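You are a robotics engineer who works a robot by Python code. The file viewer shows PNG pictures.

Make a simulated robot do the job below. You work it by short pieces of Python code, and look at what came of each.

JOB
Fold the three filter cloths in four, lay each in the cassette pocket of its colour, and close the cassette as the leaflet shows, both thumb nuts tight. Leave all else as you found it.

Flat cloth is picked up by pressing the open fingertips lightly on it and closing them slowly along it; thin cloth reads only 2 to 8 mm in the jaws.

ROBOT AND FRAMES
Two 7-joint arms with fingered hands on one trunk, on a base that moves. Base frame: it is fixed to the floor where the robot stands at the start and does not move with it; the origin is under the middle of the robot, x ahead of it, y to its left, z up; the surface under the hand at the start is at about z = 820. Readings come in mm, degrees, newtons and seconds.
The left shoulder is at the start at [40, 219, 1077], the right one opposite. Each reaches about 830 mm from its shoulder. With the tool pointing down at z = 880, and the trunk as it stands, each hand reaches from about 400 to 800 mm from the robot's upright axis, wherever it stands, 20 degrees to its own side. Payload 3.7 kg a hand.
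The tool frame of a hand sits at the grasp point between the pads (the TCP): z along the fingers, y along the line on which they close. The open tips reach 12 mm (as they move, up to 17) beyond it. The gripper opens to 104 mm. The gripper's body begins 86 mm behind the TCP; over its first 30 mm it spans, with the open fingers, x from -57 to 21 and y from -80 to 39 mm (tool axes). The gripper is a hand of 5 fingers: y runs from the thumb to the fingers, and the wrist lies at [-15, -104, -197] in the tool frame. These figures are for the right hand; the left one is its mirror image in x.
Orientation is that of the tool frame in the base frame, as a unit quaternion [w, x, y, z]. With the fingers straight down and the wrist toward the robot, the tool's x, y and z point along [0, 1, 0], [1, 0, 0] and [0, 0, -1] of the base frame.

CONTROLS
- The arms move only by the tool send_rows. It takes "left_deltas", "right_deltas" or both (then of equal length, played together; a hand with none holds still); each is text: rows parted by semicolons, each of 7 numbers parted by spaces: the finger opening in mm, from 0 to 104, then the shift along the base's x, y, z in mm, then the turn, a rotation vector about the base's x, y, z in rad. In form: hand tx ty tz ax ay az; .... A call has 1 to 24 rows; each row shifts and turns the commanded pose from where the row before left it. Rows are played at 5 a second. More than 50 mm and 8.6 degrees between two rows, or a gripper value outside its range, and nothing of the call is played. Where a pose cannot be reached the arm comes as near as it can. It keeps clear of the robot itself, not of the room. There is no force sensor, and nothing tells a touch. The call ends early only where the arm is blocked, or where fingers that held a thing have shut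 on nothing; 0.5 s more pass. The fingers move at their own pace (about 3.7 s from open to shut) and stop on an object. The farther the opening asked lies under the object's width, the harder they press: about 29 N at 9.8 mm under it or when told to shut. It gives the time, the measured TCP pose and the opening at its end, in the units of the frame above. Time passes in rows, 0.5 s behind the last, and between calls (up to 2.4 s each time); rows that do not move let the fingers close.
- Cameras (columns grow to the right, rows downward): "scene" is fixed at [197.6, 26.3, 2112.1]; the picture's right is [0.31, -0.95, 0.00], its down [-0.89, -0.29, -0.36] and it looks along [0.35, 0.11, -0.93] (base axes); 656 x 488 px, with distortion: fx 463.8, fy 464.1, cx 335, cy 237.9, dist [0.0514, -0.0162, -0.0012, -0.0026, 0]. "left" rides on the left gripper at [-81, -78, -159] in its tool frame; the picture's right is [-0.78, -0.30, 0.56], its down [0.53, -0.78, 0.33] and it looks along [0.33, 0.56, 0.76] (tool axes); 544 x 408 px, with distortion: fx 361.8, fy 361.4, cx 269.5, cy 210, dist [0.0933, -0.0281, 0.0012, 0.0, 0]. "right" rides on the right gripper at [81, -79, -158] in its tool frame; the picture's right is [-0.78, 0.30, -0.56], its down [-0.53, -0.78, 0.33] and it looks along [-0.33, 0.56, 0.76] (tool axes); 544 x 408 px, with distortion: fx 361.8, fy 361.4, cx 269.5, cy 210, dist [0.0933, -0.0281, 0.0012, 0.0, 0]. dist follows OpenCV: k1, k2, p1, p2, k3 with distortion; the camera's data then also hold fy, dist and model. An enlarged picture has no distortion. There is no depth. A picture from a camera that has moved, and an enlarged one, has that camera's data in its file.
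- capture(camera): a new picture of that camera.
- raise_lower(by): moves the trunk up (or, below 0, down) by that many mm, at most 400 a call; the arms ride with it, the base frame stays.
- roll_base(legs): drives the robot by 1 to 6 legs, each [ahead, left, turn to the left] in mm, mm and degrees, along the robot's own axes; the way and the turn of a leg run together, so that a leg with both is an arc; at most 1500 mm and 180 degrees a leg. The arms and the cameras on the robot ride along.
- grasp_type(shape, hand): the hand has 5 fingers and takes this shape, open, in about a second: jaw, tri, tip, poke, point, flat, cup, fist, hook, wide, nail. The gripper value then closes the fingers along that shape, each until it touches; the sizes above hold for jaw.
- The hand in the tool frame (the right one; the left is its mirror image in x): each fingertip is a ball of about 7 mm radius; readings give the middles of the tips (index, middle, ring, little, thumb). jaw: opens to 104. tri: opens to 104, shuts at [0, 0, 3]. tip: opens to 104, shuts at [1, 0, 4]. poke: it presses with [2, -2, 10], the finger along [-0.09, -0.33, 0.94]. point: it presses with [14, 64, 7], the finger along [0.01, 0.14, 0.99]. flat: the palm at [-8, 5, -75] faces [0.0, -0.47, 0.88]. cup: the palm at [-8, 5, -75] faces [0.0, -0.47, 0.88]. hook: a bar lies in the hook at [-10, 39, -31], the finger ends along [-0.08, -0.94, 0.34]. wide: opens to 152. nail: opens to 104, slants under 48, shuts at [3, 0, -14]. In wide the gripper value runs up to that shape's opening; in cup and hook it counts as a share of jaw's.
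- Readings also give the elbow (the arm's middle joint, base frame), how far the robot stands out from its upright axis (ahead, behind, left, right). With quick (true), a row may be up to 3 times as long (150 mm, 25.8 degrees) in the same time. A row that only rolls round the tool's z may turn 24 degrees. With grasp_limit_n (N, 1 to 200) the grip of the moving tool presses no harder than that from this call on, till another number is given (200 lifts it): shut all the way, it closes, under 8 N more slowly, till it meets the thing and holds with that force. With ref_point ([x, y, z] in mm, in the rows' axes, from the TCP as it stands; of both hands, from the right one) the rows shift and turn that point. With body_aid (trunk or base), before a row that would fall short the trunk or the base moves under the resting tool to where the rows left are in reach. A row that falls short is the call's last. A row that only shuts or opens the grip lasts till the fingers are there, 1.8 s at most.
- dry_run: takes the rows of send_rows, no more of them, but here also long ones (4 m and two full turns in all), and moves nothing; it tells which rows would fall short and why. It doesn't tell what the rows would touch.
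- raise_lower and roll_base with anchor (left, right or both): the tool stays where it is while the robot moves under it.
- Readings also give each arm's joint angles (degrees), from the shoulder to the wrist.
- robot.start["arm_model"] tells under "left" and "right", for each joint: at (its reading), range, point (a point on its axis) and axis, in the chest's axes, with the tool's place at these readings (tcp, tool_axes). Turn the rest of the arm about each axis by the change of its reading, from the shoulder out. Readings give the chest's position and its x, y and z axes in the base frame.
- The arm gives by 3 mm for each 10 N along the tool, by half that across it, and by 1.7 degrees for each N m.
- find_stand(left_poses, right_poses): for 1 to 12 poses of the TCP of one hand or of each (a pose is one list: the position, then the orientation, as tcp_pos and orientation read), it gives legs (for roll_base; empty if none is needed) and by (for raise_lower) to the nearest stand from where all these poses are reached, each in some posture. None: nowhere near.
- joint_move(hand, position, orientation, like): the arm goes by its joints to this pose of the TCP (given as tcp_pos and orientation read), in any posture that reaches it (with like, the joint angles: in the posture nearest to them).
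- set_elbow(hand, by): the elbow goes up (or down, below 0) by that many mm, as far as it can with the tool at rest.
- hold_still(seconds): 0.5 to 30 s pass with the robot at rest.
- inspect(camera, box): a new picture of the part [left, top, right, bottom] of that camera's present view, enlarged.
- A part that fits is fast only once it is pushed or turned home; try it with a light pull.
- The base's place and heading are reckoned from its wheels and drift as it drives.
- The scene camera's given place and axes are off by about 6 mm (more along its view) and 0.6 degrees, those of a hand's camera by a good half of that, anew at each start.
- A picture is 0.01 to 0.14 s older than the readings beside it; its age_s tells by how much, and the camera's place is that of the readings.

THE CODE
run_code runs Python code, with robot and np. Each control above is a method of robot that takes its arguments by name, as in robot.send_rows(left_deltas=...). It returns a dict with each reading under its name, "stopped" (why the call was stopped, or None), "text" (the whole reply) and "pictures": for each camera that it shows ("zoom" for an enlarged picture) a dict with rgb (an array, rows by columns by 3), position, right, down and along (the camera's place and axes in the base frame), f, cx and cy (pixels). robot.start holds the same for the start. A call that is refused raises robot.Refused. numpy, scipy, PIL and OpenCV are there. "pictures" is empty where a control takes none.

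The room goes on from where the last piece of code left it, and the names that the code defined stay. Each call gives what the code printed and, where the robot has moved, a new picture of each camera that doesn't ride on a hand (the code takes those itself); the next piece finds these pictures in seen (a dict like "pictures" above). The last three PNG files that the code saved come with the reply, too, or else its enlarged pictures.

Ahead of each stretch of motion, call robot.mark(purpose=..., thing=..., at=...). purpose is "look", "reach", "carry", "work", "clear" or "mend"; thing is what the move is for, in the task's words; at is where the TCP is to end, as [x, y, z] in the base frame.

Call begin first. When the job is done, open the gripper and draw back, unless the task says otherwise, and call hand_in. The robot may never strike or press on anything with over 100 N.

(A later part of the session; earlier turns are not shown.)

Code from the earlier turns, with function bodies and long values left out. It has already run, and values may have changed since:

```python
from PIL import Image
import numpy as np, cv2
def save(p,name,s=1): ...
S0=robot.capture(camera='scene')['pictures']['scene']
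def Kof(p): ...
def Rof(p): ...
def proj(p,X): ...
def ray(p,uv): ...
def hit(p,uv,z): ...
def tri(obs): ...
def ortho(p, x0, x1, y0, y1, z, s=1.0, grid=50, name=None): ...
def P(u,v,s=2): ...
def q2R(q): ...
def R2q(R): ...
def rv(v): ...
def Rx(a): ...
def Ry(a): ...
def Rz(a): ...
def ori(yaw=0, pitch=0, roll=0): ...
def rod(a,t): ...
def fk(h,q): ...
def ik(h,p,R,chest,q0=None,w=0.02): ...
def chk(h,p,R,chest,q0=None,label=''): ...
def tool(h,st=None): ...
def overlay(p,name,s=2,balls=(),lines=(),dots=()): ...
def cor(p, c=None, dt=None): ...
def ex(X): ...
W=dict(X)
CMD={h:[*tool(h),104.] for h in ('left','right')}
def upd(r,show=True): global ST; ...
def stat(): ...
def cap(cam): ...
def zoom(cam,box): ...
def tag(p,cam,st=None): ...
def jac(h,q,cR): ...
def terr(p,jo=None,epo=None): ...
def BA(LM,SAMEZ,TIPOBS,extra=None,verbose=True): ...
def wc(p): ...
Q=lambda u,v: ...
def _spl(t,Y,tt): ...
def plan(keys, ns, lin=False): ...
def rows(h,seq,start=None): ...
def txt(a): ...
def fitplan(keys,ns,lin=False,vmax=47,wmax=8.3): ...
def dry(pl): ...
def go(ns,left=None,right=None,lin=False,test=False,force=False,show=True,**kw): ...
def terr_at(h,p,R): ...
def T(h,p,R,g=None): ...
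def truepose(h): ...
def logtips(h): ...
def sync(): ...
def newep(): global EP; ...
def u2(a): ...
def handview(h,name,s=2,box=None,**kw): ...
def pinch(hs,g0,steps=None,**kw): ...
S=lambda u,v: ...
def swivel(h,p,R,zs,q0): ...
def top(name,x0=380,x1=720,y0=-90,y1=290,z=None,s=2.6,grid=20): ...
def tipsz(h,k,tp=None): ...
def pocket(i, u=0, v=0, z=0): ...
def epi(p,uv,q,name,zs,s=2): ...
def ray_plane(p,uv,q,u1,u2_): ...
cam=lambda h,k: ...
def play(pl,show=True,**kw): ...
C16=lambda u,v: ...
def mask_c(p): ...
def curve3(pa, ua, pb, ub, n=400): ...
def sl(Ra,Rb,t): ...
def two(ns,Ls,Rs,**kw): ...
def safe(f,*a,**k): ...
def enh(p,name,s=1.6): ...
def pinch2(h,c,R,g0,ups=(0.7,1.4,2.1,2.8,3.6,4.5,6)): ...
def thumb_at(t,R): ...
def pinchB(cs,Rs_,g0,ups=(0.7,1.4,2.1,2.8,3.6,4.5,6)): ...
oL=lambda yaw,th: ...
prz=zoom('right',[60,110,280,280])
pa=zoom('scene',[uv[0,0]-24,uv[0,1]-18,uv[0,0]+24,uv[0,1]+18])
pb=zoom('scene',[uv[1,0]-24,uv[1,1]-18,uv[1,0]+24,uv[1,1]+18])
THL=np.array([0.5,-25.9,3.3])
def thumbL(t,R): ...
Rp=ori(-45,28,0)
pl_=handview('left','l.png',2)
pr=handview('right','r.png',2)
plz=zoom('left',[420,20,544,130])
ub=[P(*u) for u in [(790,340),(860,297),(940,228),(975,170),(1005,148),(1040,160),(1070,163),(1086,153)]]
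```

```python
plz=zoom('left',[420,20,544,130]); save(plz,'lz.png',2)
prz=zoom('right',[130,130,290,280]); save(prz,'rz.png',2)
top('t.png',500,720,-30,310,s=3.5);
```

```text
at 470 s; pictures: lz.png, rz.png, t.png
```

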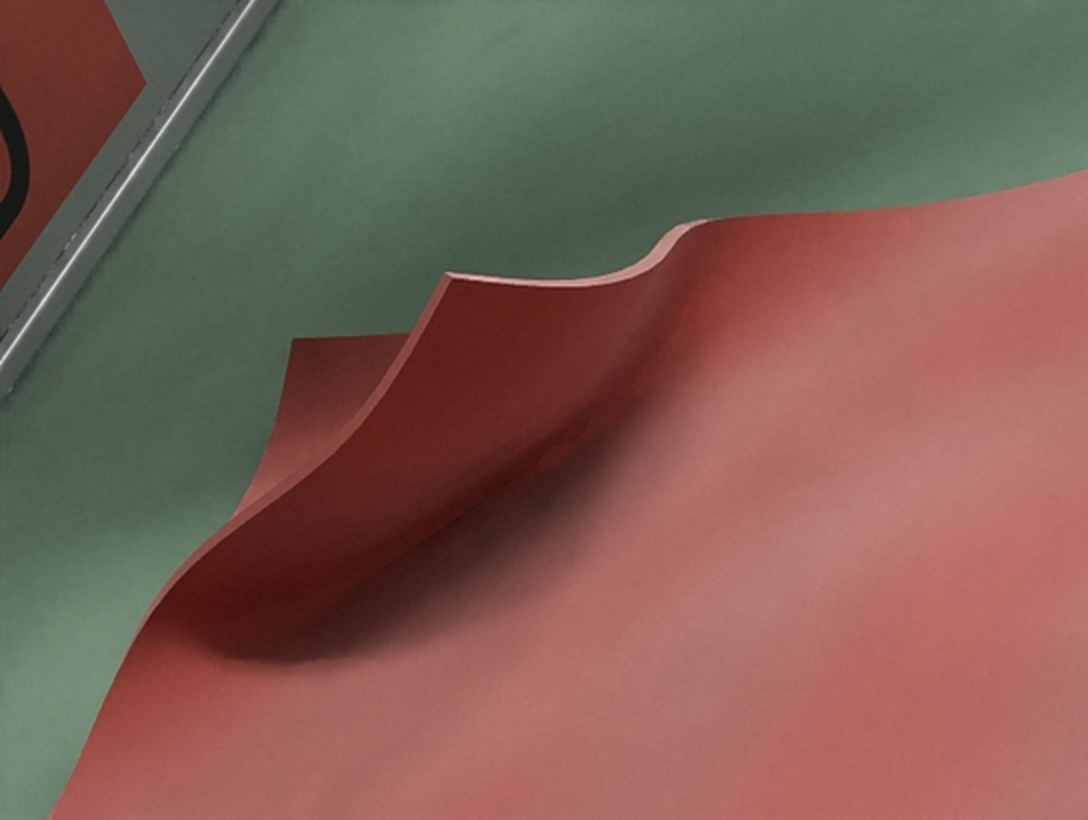

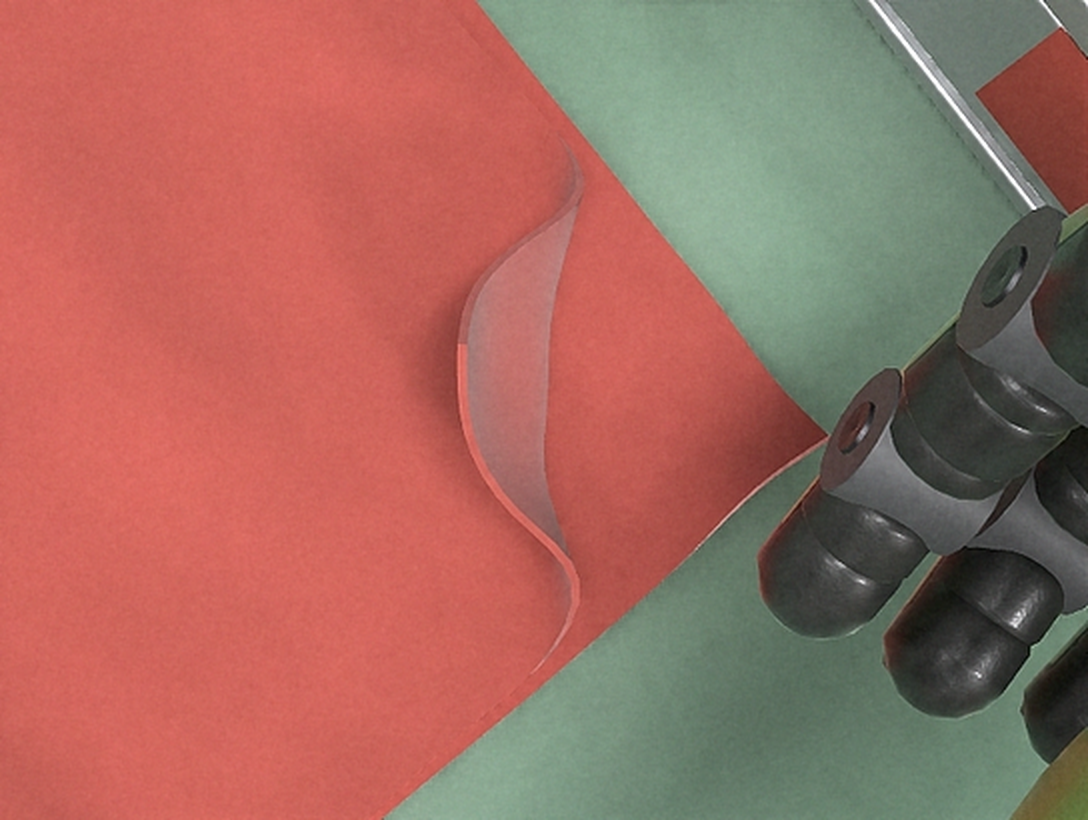

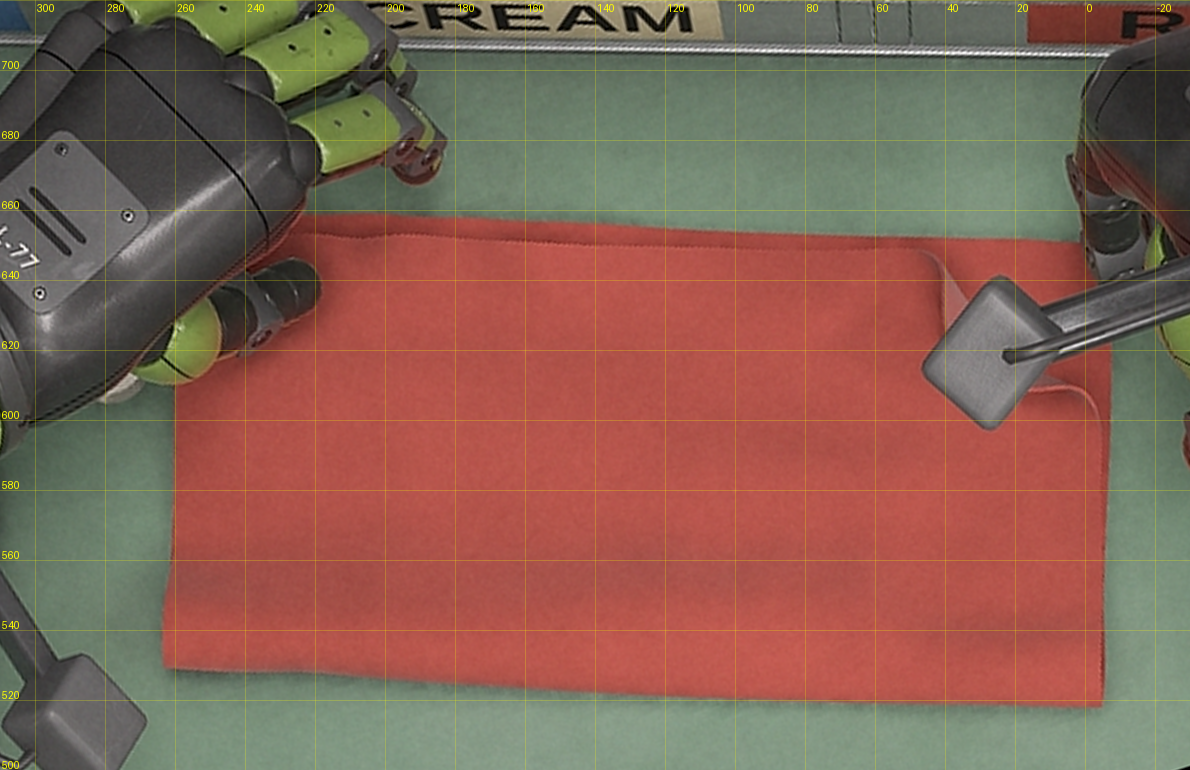

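```python
print(tri([(wc(plz),P(447,274)),(wc(prz),P(462,345))]))
Rq=ori(15,26,0)
robot.mark(purpose='mend',thing='red cloth: turned-up corner',at=[652,12,857])
Lk=[((640,222,880),ori(-44,22,0),36),((560,290,925),ori(-35,8,0),36),((520,320,930),ori(-30,4,0),36),((500,335,930),ori(-28,2,0),36)]
Rk=[(thumb_at(t,R),R,36) for t,R in [((565,40,878),ori(17,10,0)),((586,52,842),Rq),((610,30,839),Rq),((632,8,839),Rq)]]
two([5,4,3,3],Lk,Rk)
pr=handview('right','r.png',2); top('t.png',500,720,-30,310,s=3.5);
```

```text
(array([607.4,  33.1, 849.7]), array([0.6, 0.6]))
left [502.3 336.6 931. ] err [ 0.1 -0.2  0.4] [-0.1 -0.1 -0.3] w 36.0 q [79, 66, -78, 123, 67, -60, 33]
right [654.1  10.7 847.7] err [ 0.1  0.4 -1.3] [0.  0.  0.1] w 34.4 q [80, 40, -104, 98, 9, -42, 88]
t 473.1 chest [43.3, 135.1, 1127.7] base [43.4, 133.3, -0.4]
at 473 s; pictures: scene, r.png, t.png
```

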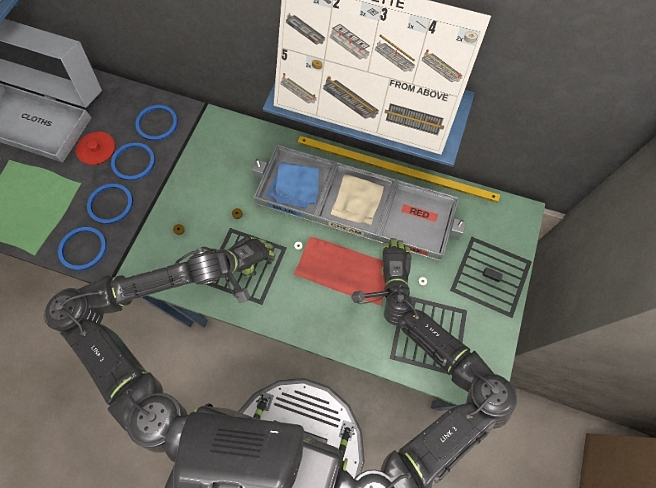

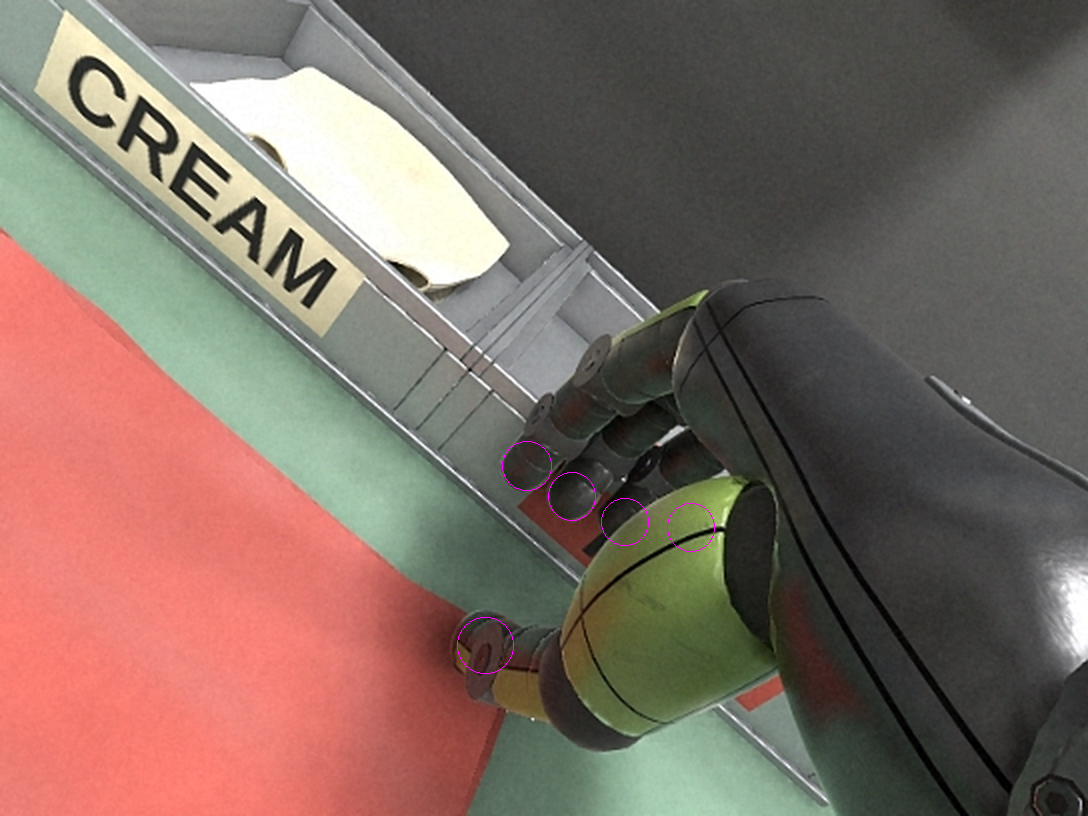

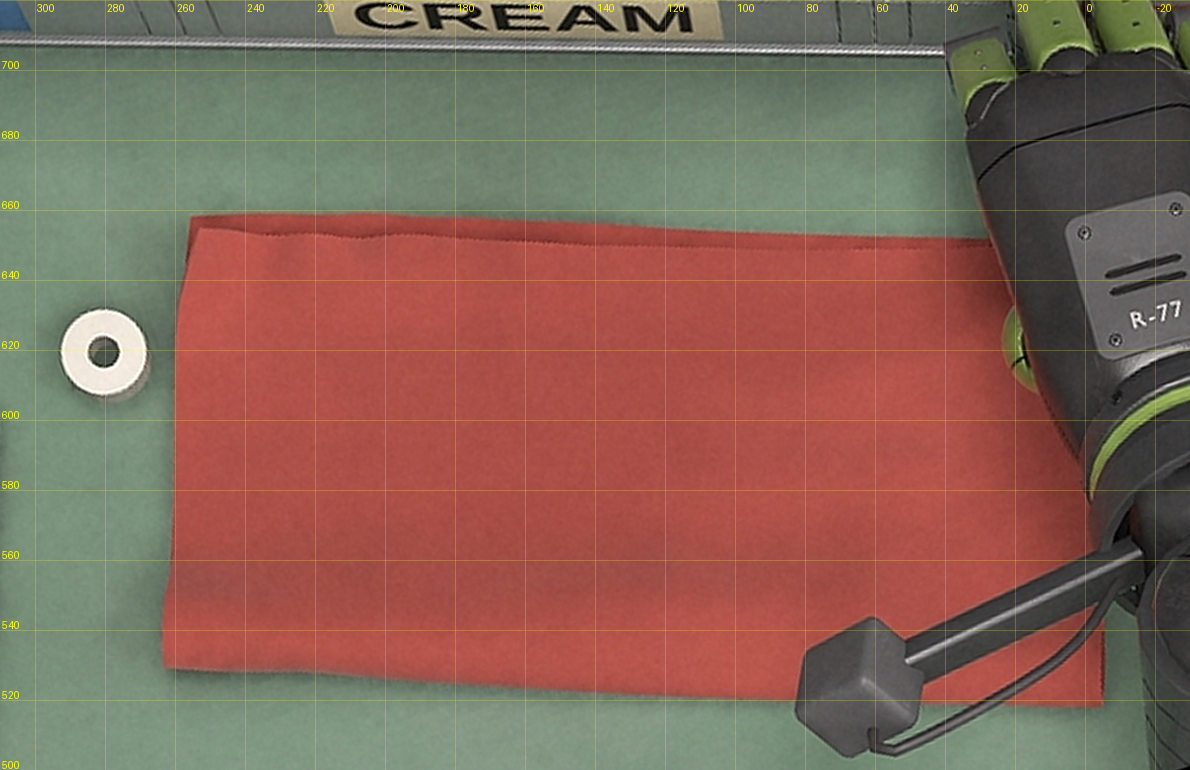

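```python
R2=ori(88,1,0); c1=np.array([545,130,830.5])
robot.mark(purpose='reach',thing='red cloth: middle of the strip',at=[545,130,831])
go([2,7,4],right=[T('right',(648,14,875),ori(20,22,0),36),T('right',(565,110,880),ori(74,4,0),38),T('right',c1+[0,0,22],R2,38)])
pr=handview('right','r.png',2,dots=[[526.5,262,822],[517,-5,822],[658,256,818],[520.5,128.5,822],[545,130,822],[654,124.5,820]]); top('t.png',480,720,-30,310,s=3.5);
```

```text
left [502.3 338.  931. ] err [0.1 1.2 0.4] [-0.1 -0.1 -0.3] w 36.0 q [79, 66, -78, 123, 67, -60, 33]
right [548.1 125.5 847.9] err [ 0.2  0.8 -1.1] [0.1 0.3 0.1] w 36.6 q [107, 14, -137, 79, -13, 33, 104]
t 476.8 chest [43.7, 135.9, 1128.6] base [43.4, 133.3, -0.4]
at 477 s; pictures: scene, r.png, t.png
```

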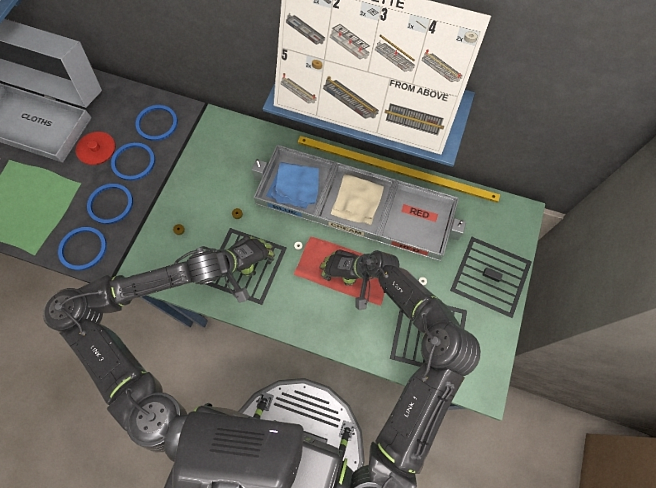

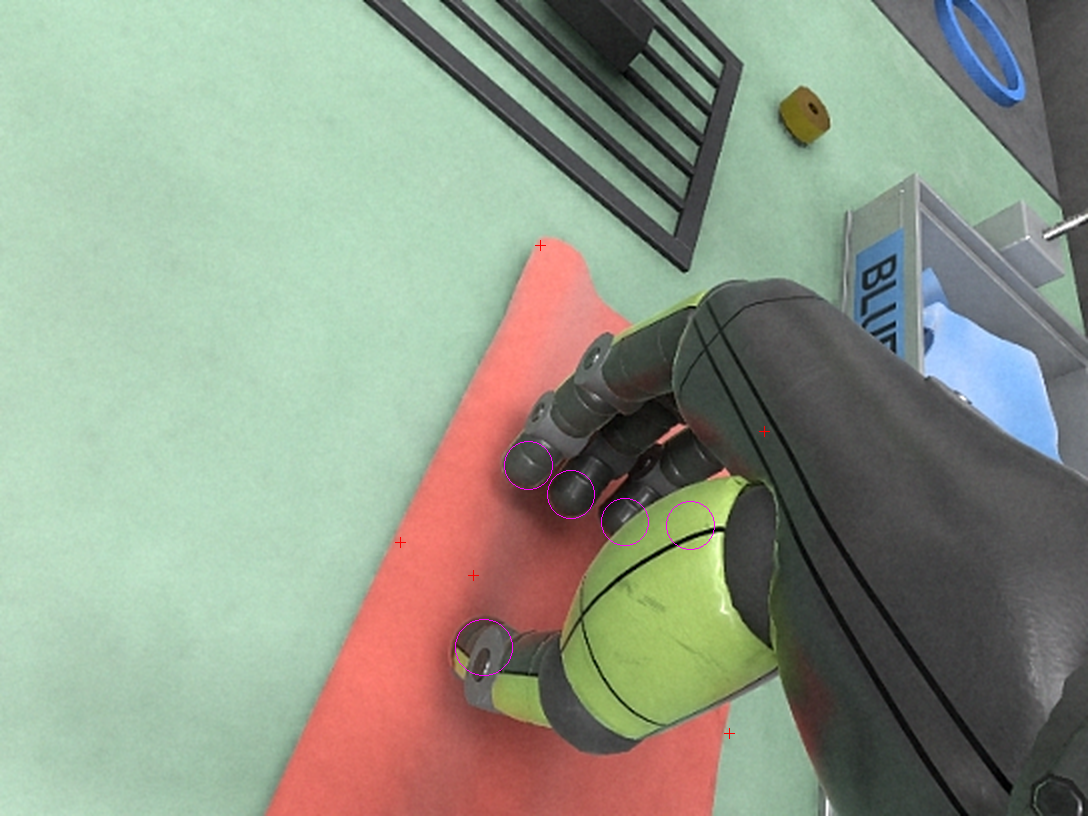

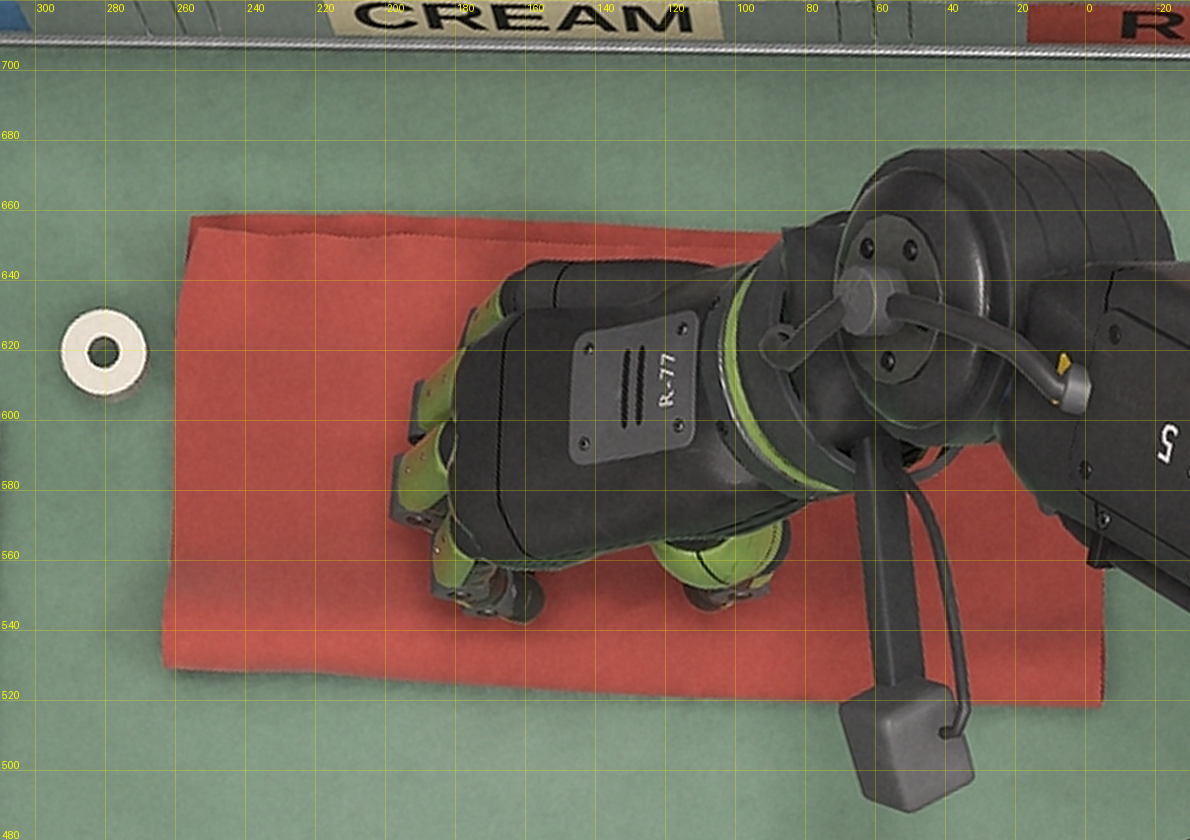

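```python
c1=np.array([543,128.3,830.5])
robot.mark(purpose='work',thing='red cloth: second fold',at=[543,128,831])
go([2,2],right=[T('right',c1+[0,0,7],R2,38),T('right',c1,R2,38)])
safe(play,{'right':[T('right',c1+[0,0,u],R2,float(g)) for g,u in [(34,0),(30,0),(26,0),(22,0),(18,0.5),(14,1.2),(14,2)]]},grasp_limit_n=7)
logtips('right')
pr=handview('right','r.png',2); top('t.png',480,720,-30,310,s=3.5);
```

```text
left [502.  337.6 931.1] err [-0.2  0.8  0.5] [-0.1 -0.1 -0.3] w 36.0 q [79, 66, -78, 123, 67, -60, 33]
right [547.6 123.4 829.1] err [1.1 0.5 1.5] [ 0.1 -0.1  0. ] w 37.2 q [104, 15, -135, 79, -17, 32, 106]
t 478.0 chest [43.3, 135.8, 1127.9] base [43.4, 133.3, -0.4]
left [502.3 337.5 931.1] err [0.1 0.7 0.5] [-0.1 -0.1 -0.3] w 36.0 q [79, 66, -78, 123, 67, -60, 33]
right [547.1 123.4 828.5] err [ 0.7  0.5 -1. ] [0.2 0.  0. ] w 14.6 q [104, 15, -135, 79, -17, 32, 106]
t 480.2 chest [43.6, 135.9, 1128.1] base [43.4, 133.3, -0.4]
right jaw 14.6 [[6.6, 10.0, 1.7], [-11.2, 13.8, 2.7], [-27.7, 8.6, 0.6], [-42.2, 11.8, -12.2], [1.1, -8.3, 1.1]]
at 480 s; pictures: scene, r.png, t.png
```

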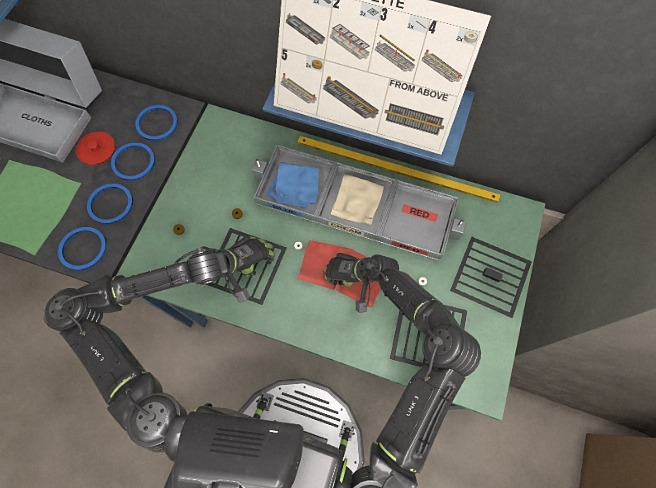

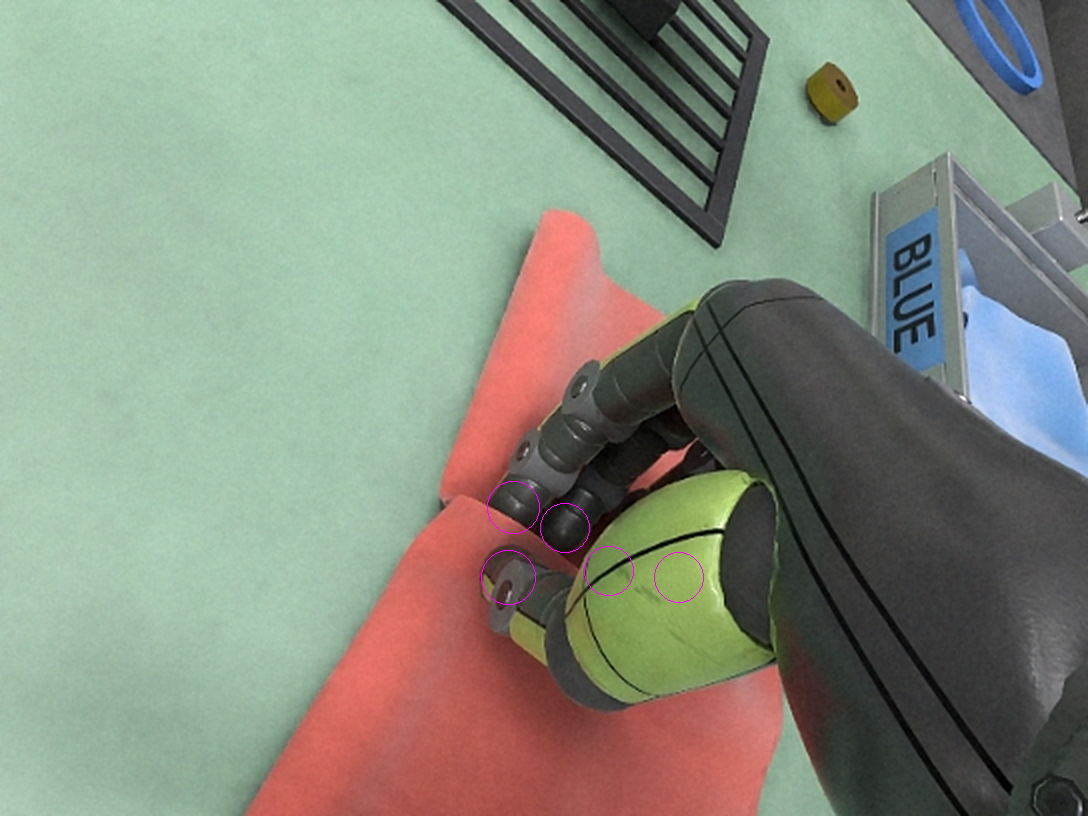

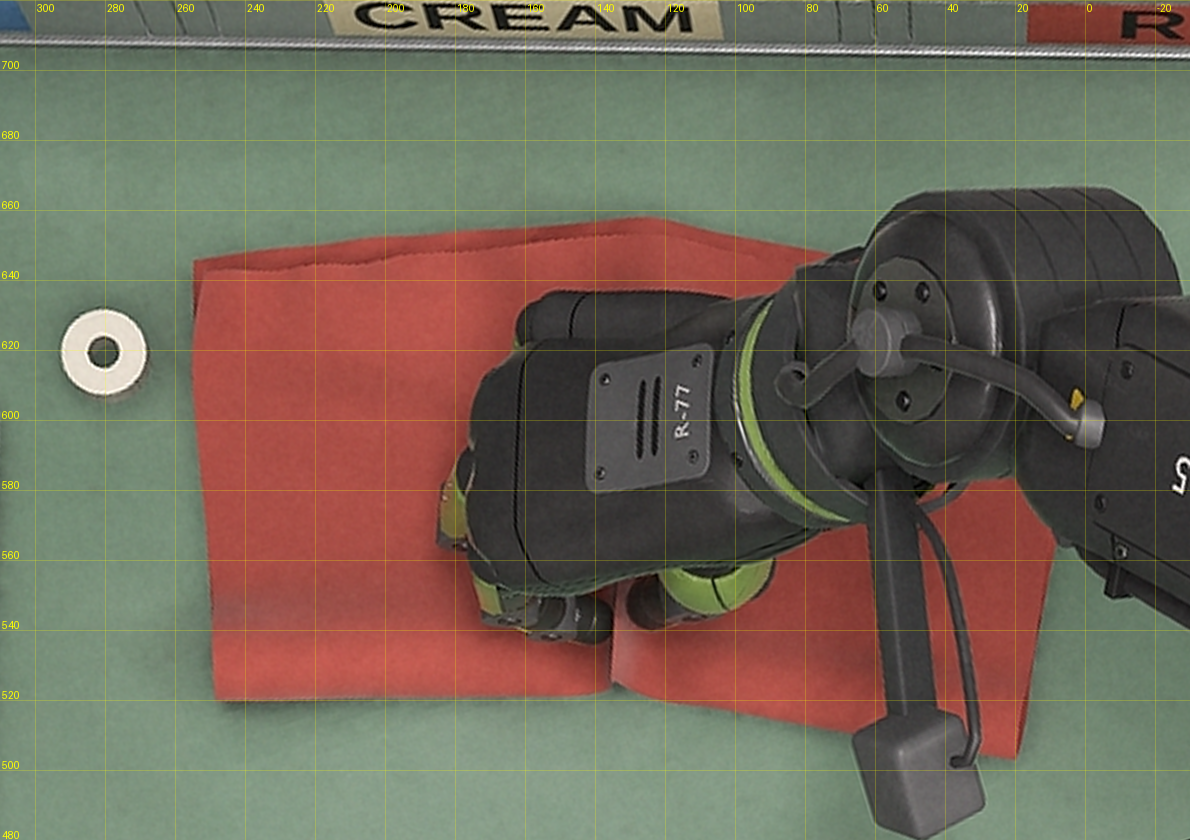

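```python
c2=np.array([590,127,830.5]); R2b=ori(86.5,1,0)
CMD['right'][2]=14.
safe(go,[2,2,3,2,2],None,[T('right',c1+[0,0,9],R2,17),T('right',c1+[3,0,17],R2,30),T('right',c2+[-3,0,16],R2b,42),T('right',c2+[0,0,7],R2b,42),T('right',c2,R2b,42)])
pr=handview('right','r.png',2); top('t.png',480,720,-30,310,s=3.5);
```

```text
left [501.8 337.6 931.2] err [-0.4  0.8  0.6] [-0.1 -0.1 -0.3] w 36.0 q [79, 66, -78, 123, 67, -60, 33]
right [594.1 122.1 829.1] err [0.7 0.9 1.6] [-0.1  0.2  0.3] w 40.9 q [97, 13, -128, 63, -24, 41, 108]
t 482.7 chest [43.3, 136.0, 1129.2] base [43.4, 133.3, -0.4]
at 483 s; pictures: scene, r.png, t.png
```

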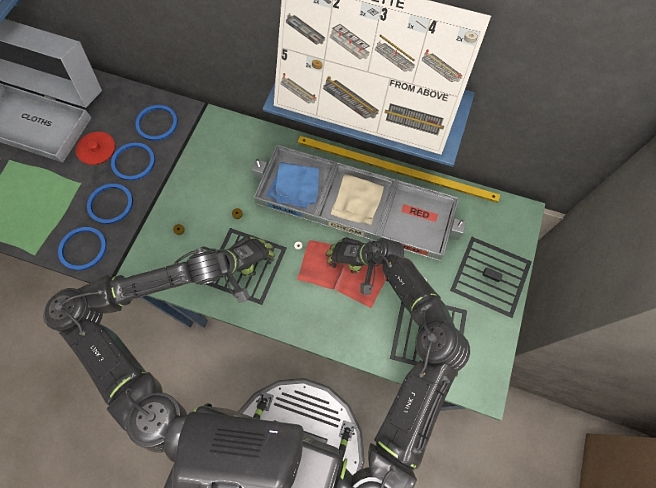

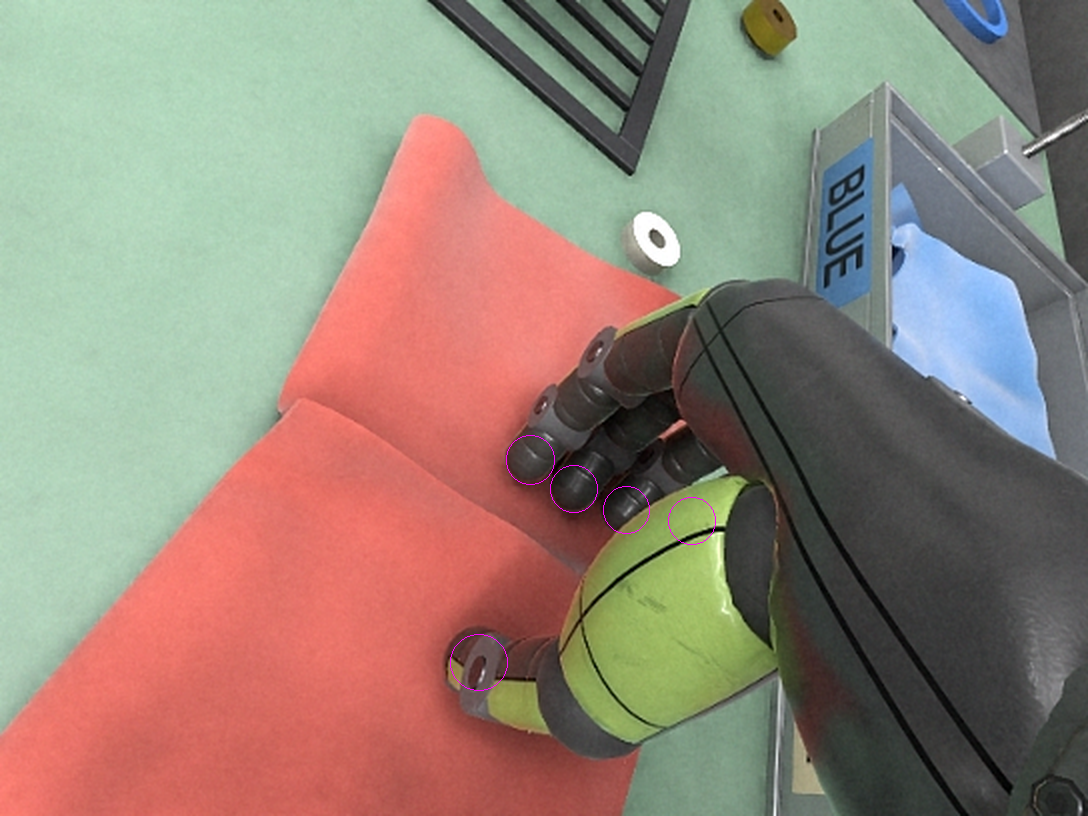

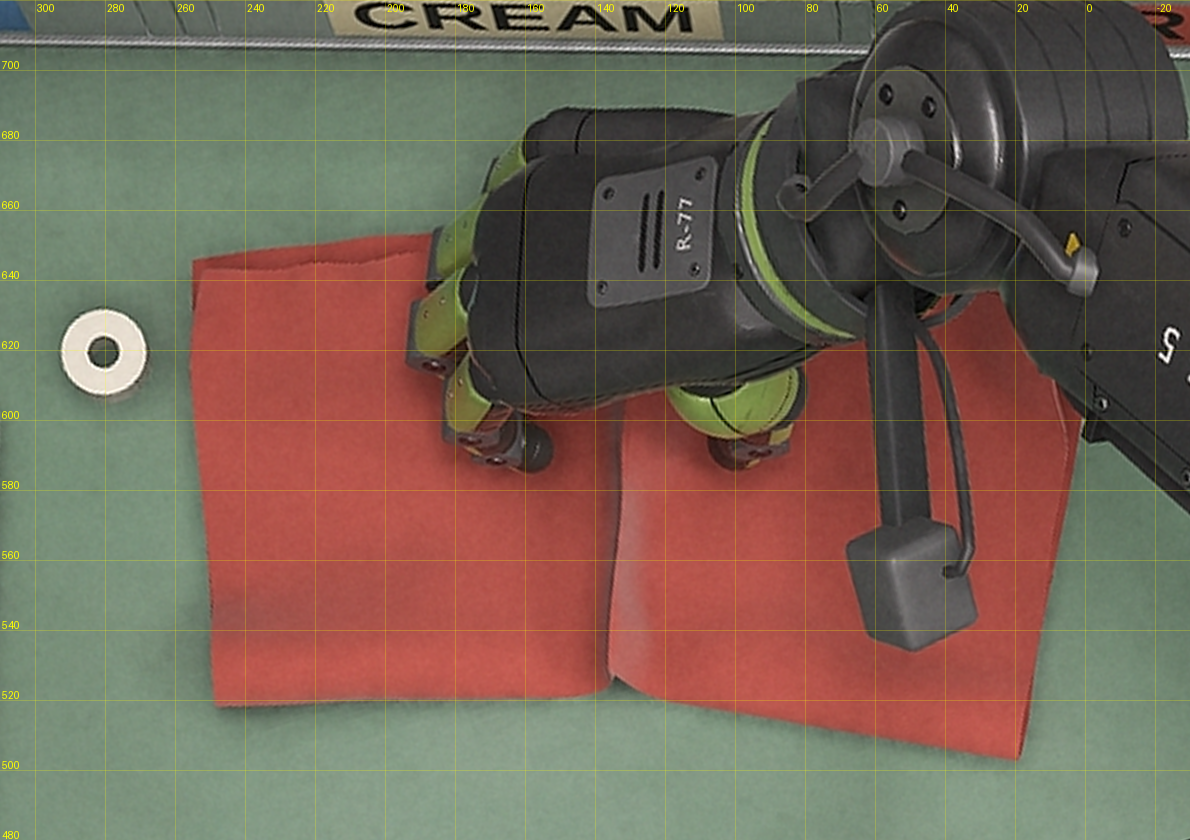

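```python
safe(pinch2,'right',c2,R2b,42)
safe(go,[3,3,5],None,[T('right',c2+[0,0,16],R2b,0),T('right',c2+[0,0,45],R2b,0),T('right',(585,122,945),ori(80,1,0),0)])
logtips('right')
pr=handview('right','r.png',2); pl_=handview('left','l.png',2); top('t.png',480,720,-30,310,s=3.5);
```

```text
left [502.3 337.7 931. ] err [0.1 0.9 0.4] [-0.1 -0.1 -0.3] w 36.0 q [79, 66, -78, 123, 67, -60, 33]
right [593.  122.1 832.4] err [-0.3  0.8 -0.9] [-0.1  0.3  0.4] w 11.5 q [98, 14, -128, 64, -24, 41, 108]
t 485.9 chest [43.7, 135.9, 1129.3] base [43.4, 133.3, -0.4]
right jaw 11.5 [[6.4, 11.3, 2.4], [-12.1, 10.4, 3.7], [-27.5, 7.6, 0.2], [-42.3, 10.1, -12.5], [1.2, -5.3, 0.8]]
left [502.4 337.8 930.9] err [0.2 1.  0.3] [-0.1 -0.1 -0.3] w 36.0 q [79, 66, -78, 123, 67, -60, 33]
right [589.  117.2 941.2] err [ 0.1  0.4 -1.1] [-0.2  0.2  0.3] w 11.5 q [113, 17, -130, 74, -23, 42, 122]
t 488.5 chest [43.6, 135.9, 1129.3] base [43.4, 133.3, -0.4]
right jaw 11.5 [[6.4, 11.3, 2.4], [-12.1, 10.4, 3.7], [-27.5, 7.6, 0.2], [-42.3, 10.1, -12.5], [1.2, -5.8, 0.8]]
at 489 s; pictures: scene, r.png, l.png, t.png
```

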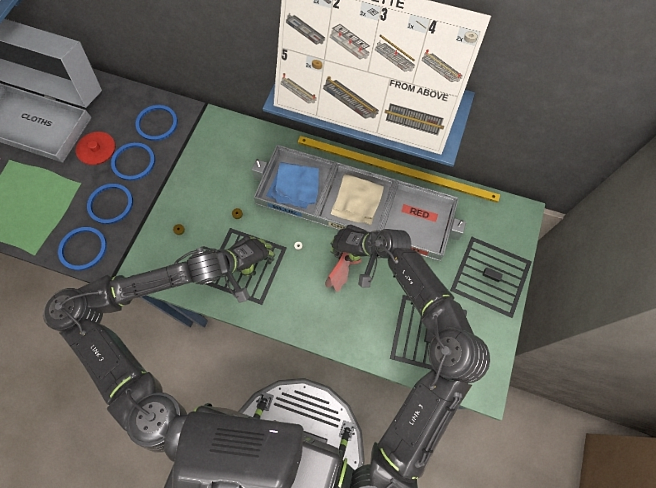

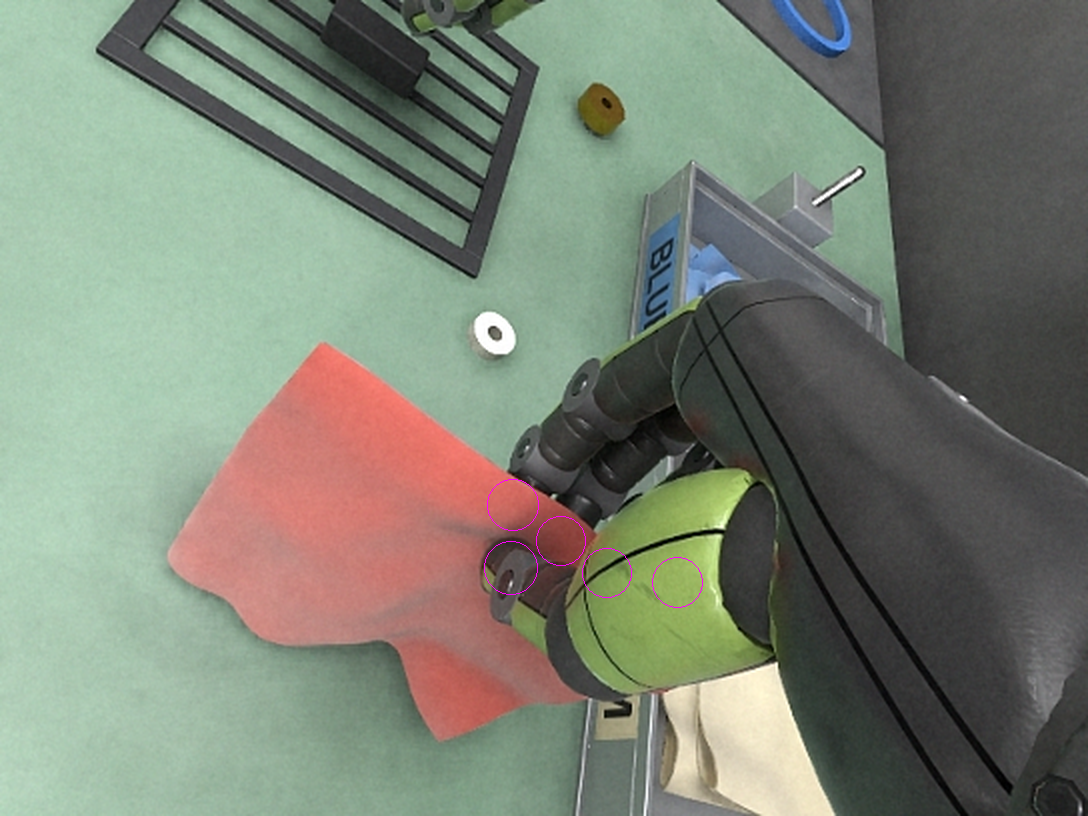

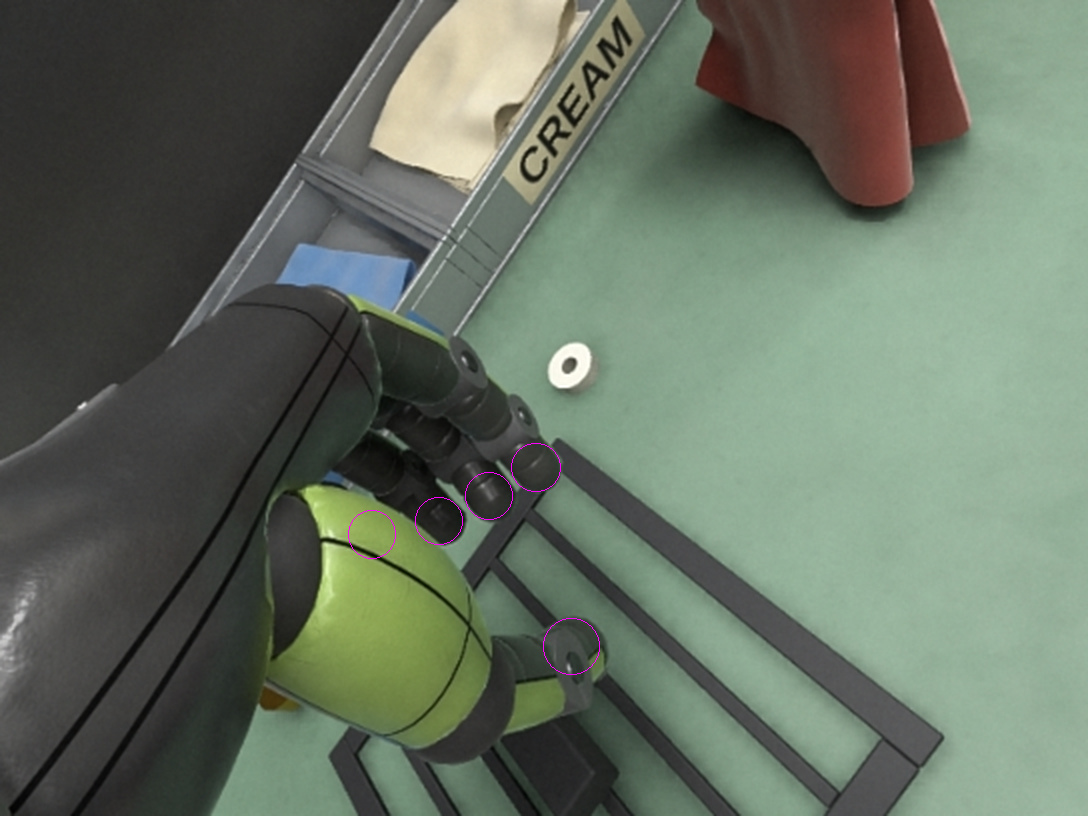

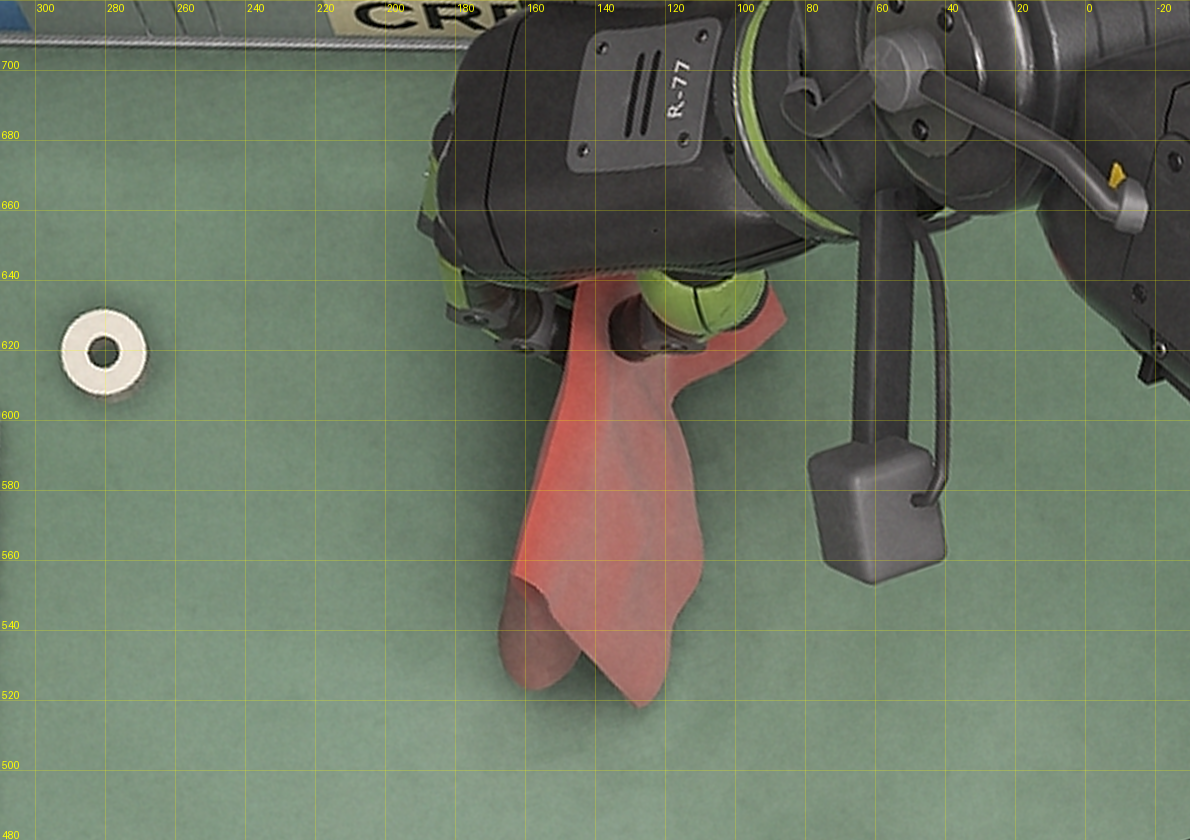

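```python
zs={}
for k in ('cnl','cfl','cfr','cnr','sLt','sRt'):
    uv=proj(wc(S0),W[k][None])[0]
    p=zoom('scene',[uv[0]-20,uv[1]-15,uv[0]+20,uv[1]+15]); zs[k]=p
    overlay(wc(p),'z_%s.png'%k,s=1,dots=[W[k]]+([W[k[:2]+'b']] if k[0]=='s' else []))
ims=[Image.open('z_%s.png'%k) for k in zs]; w,h=ims[0].size; print(w,h)
for n,(a,b) in enumerate([(0,4),(4,6)]):
    M=Image.new('RGB',(2*w,h*((b-a)//2)))
    for i,im in enumerate(ims[a:b]): M.paste(im,((i%2)*w,(i//2)*h))
    M.save('m%d.png'%n)
```

```text
656 489
at 490 s; pictures: z_sRt.png, m0.png, m1.png
```

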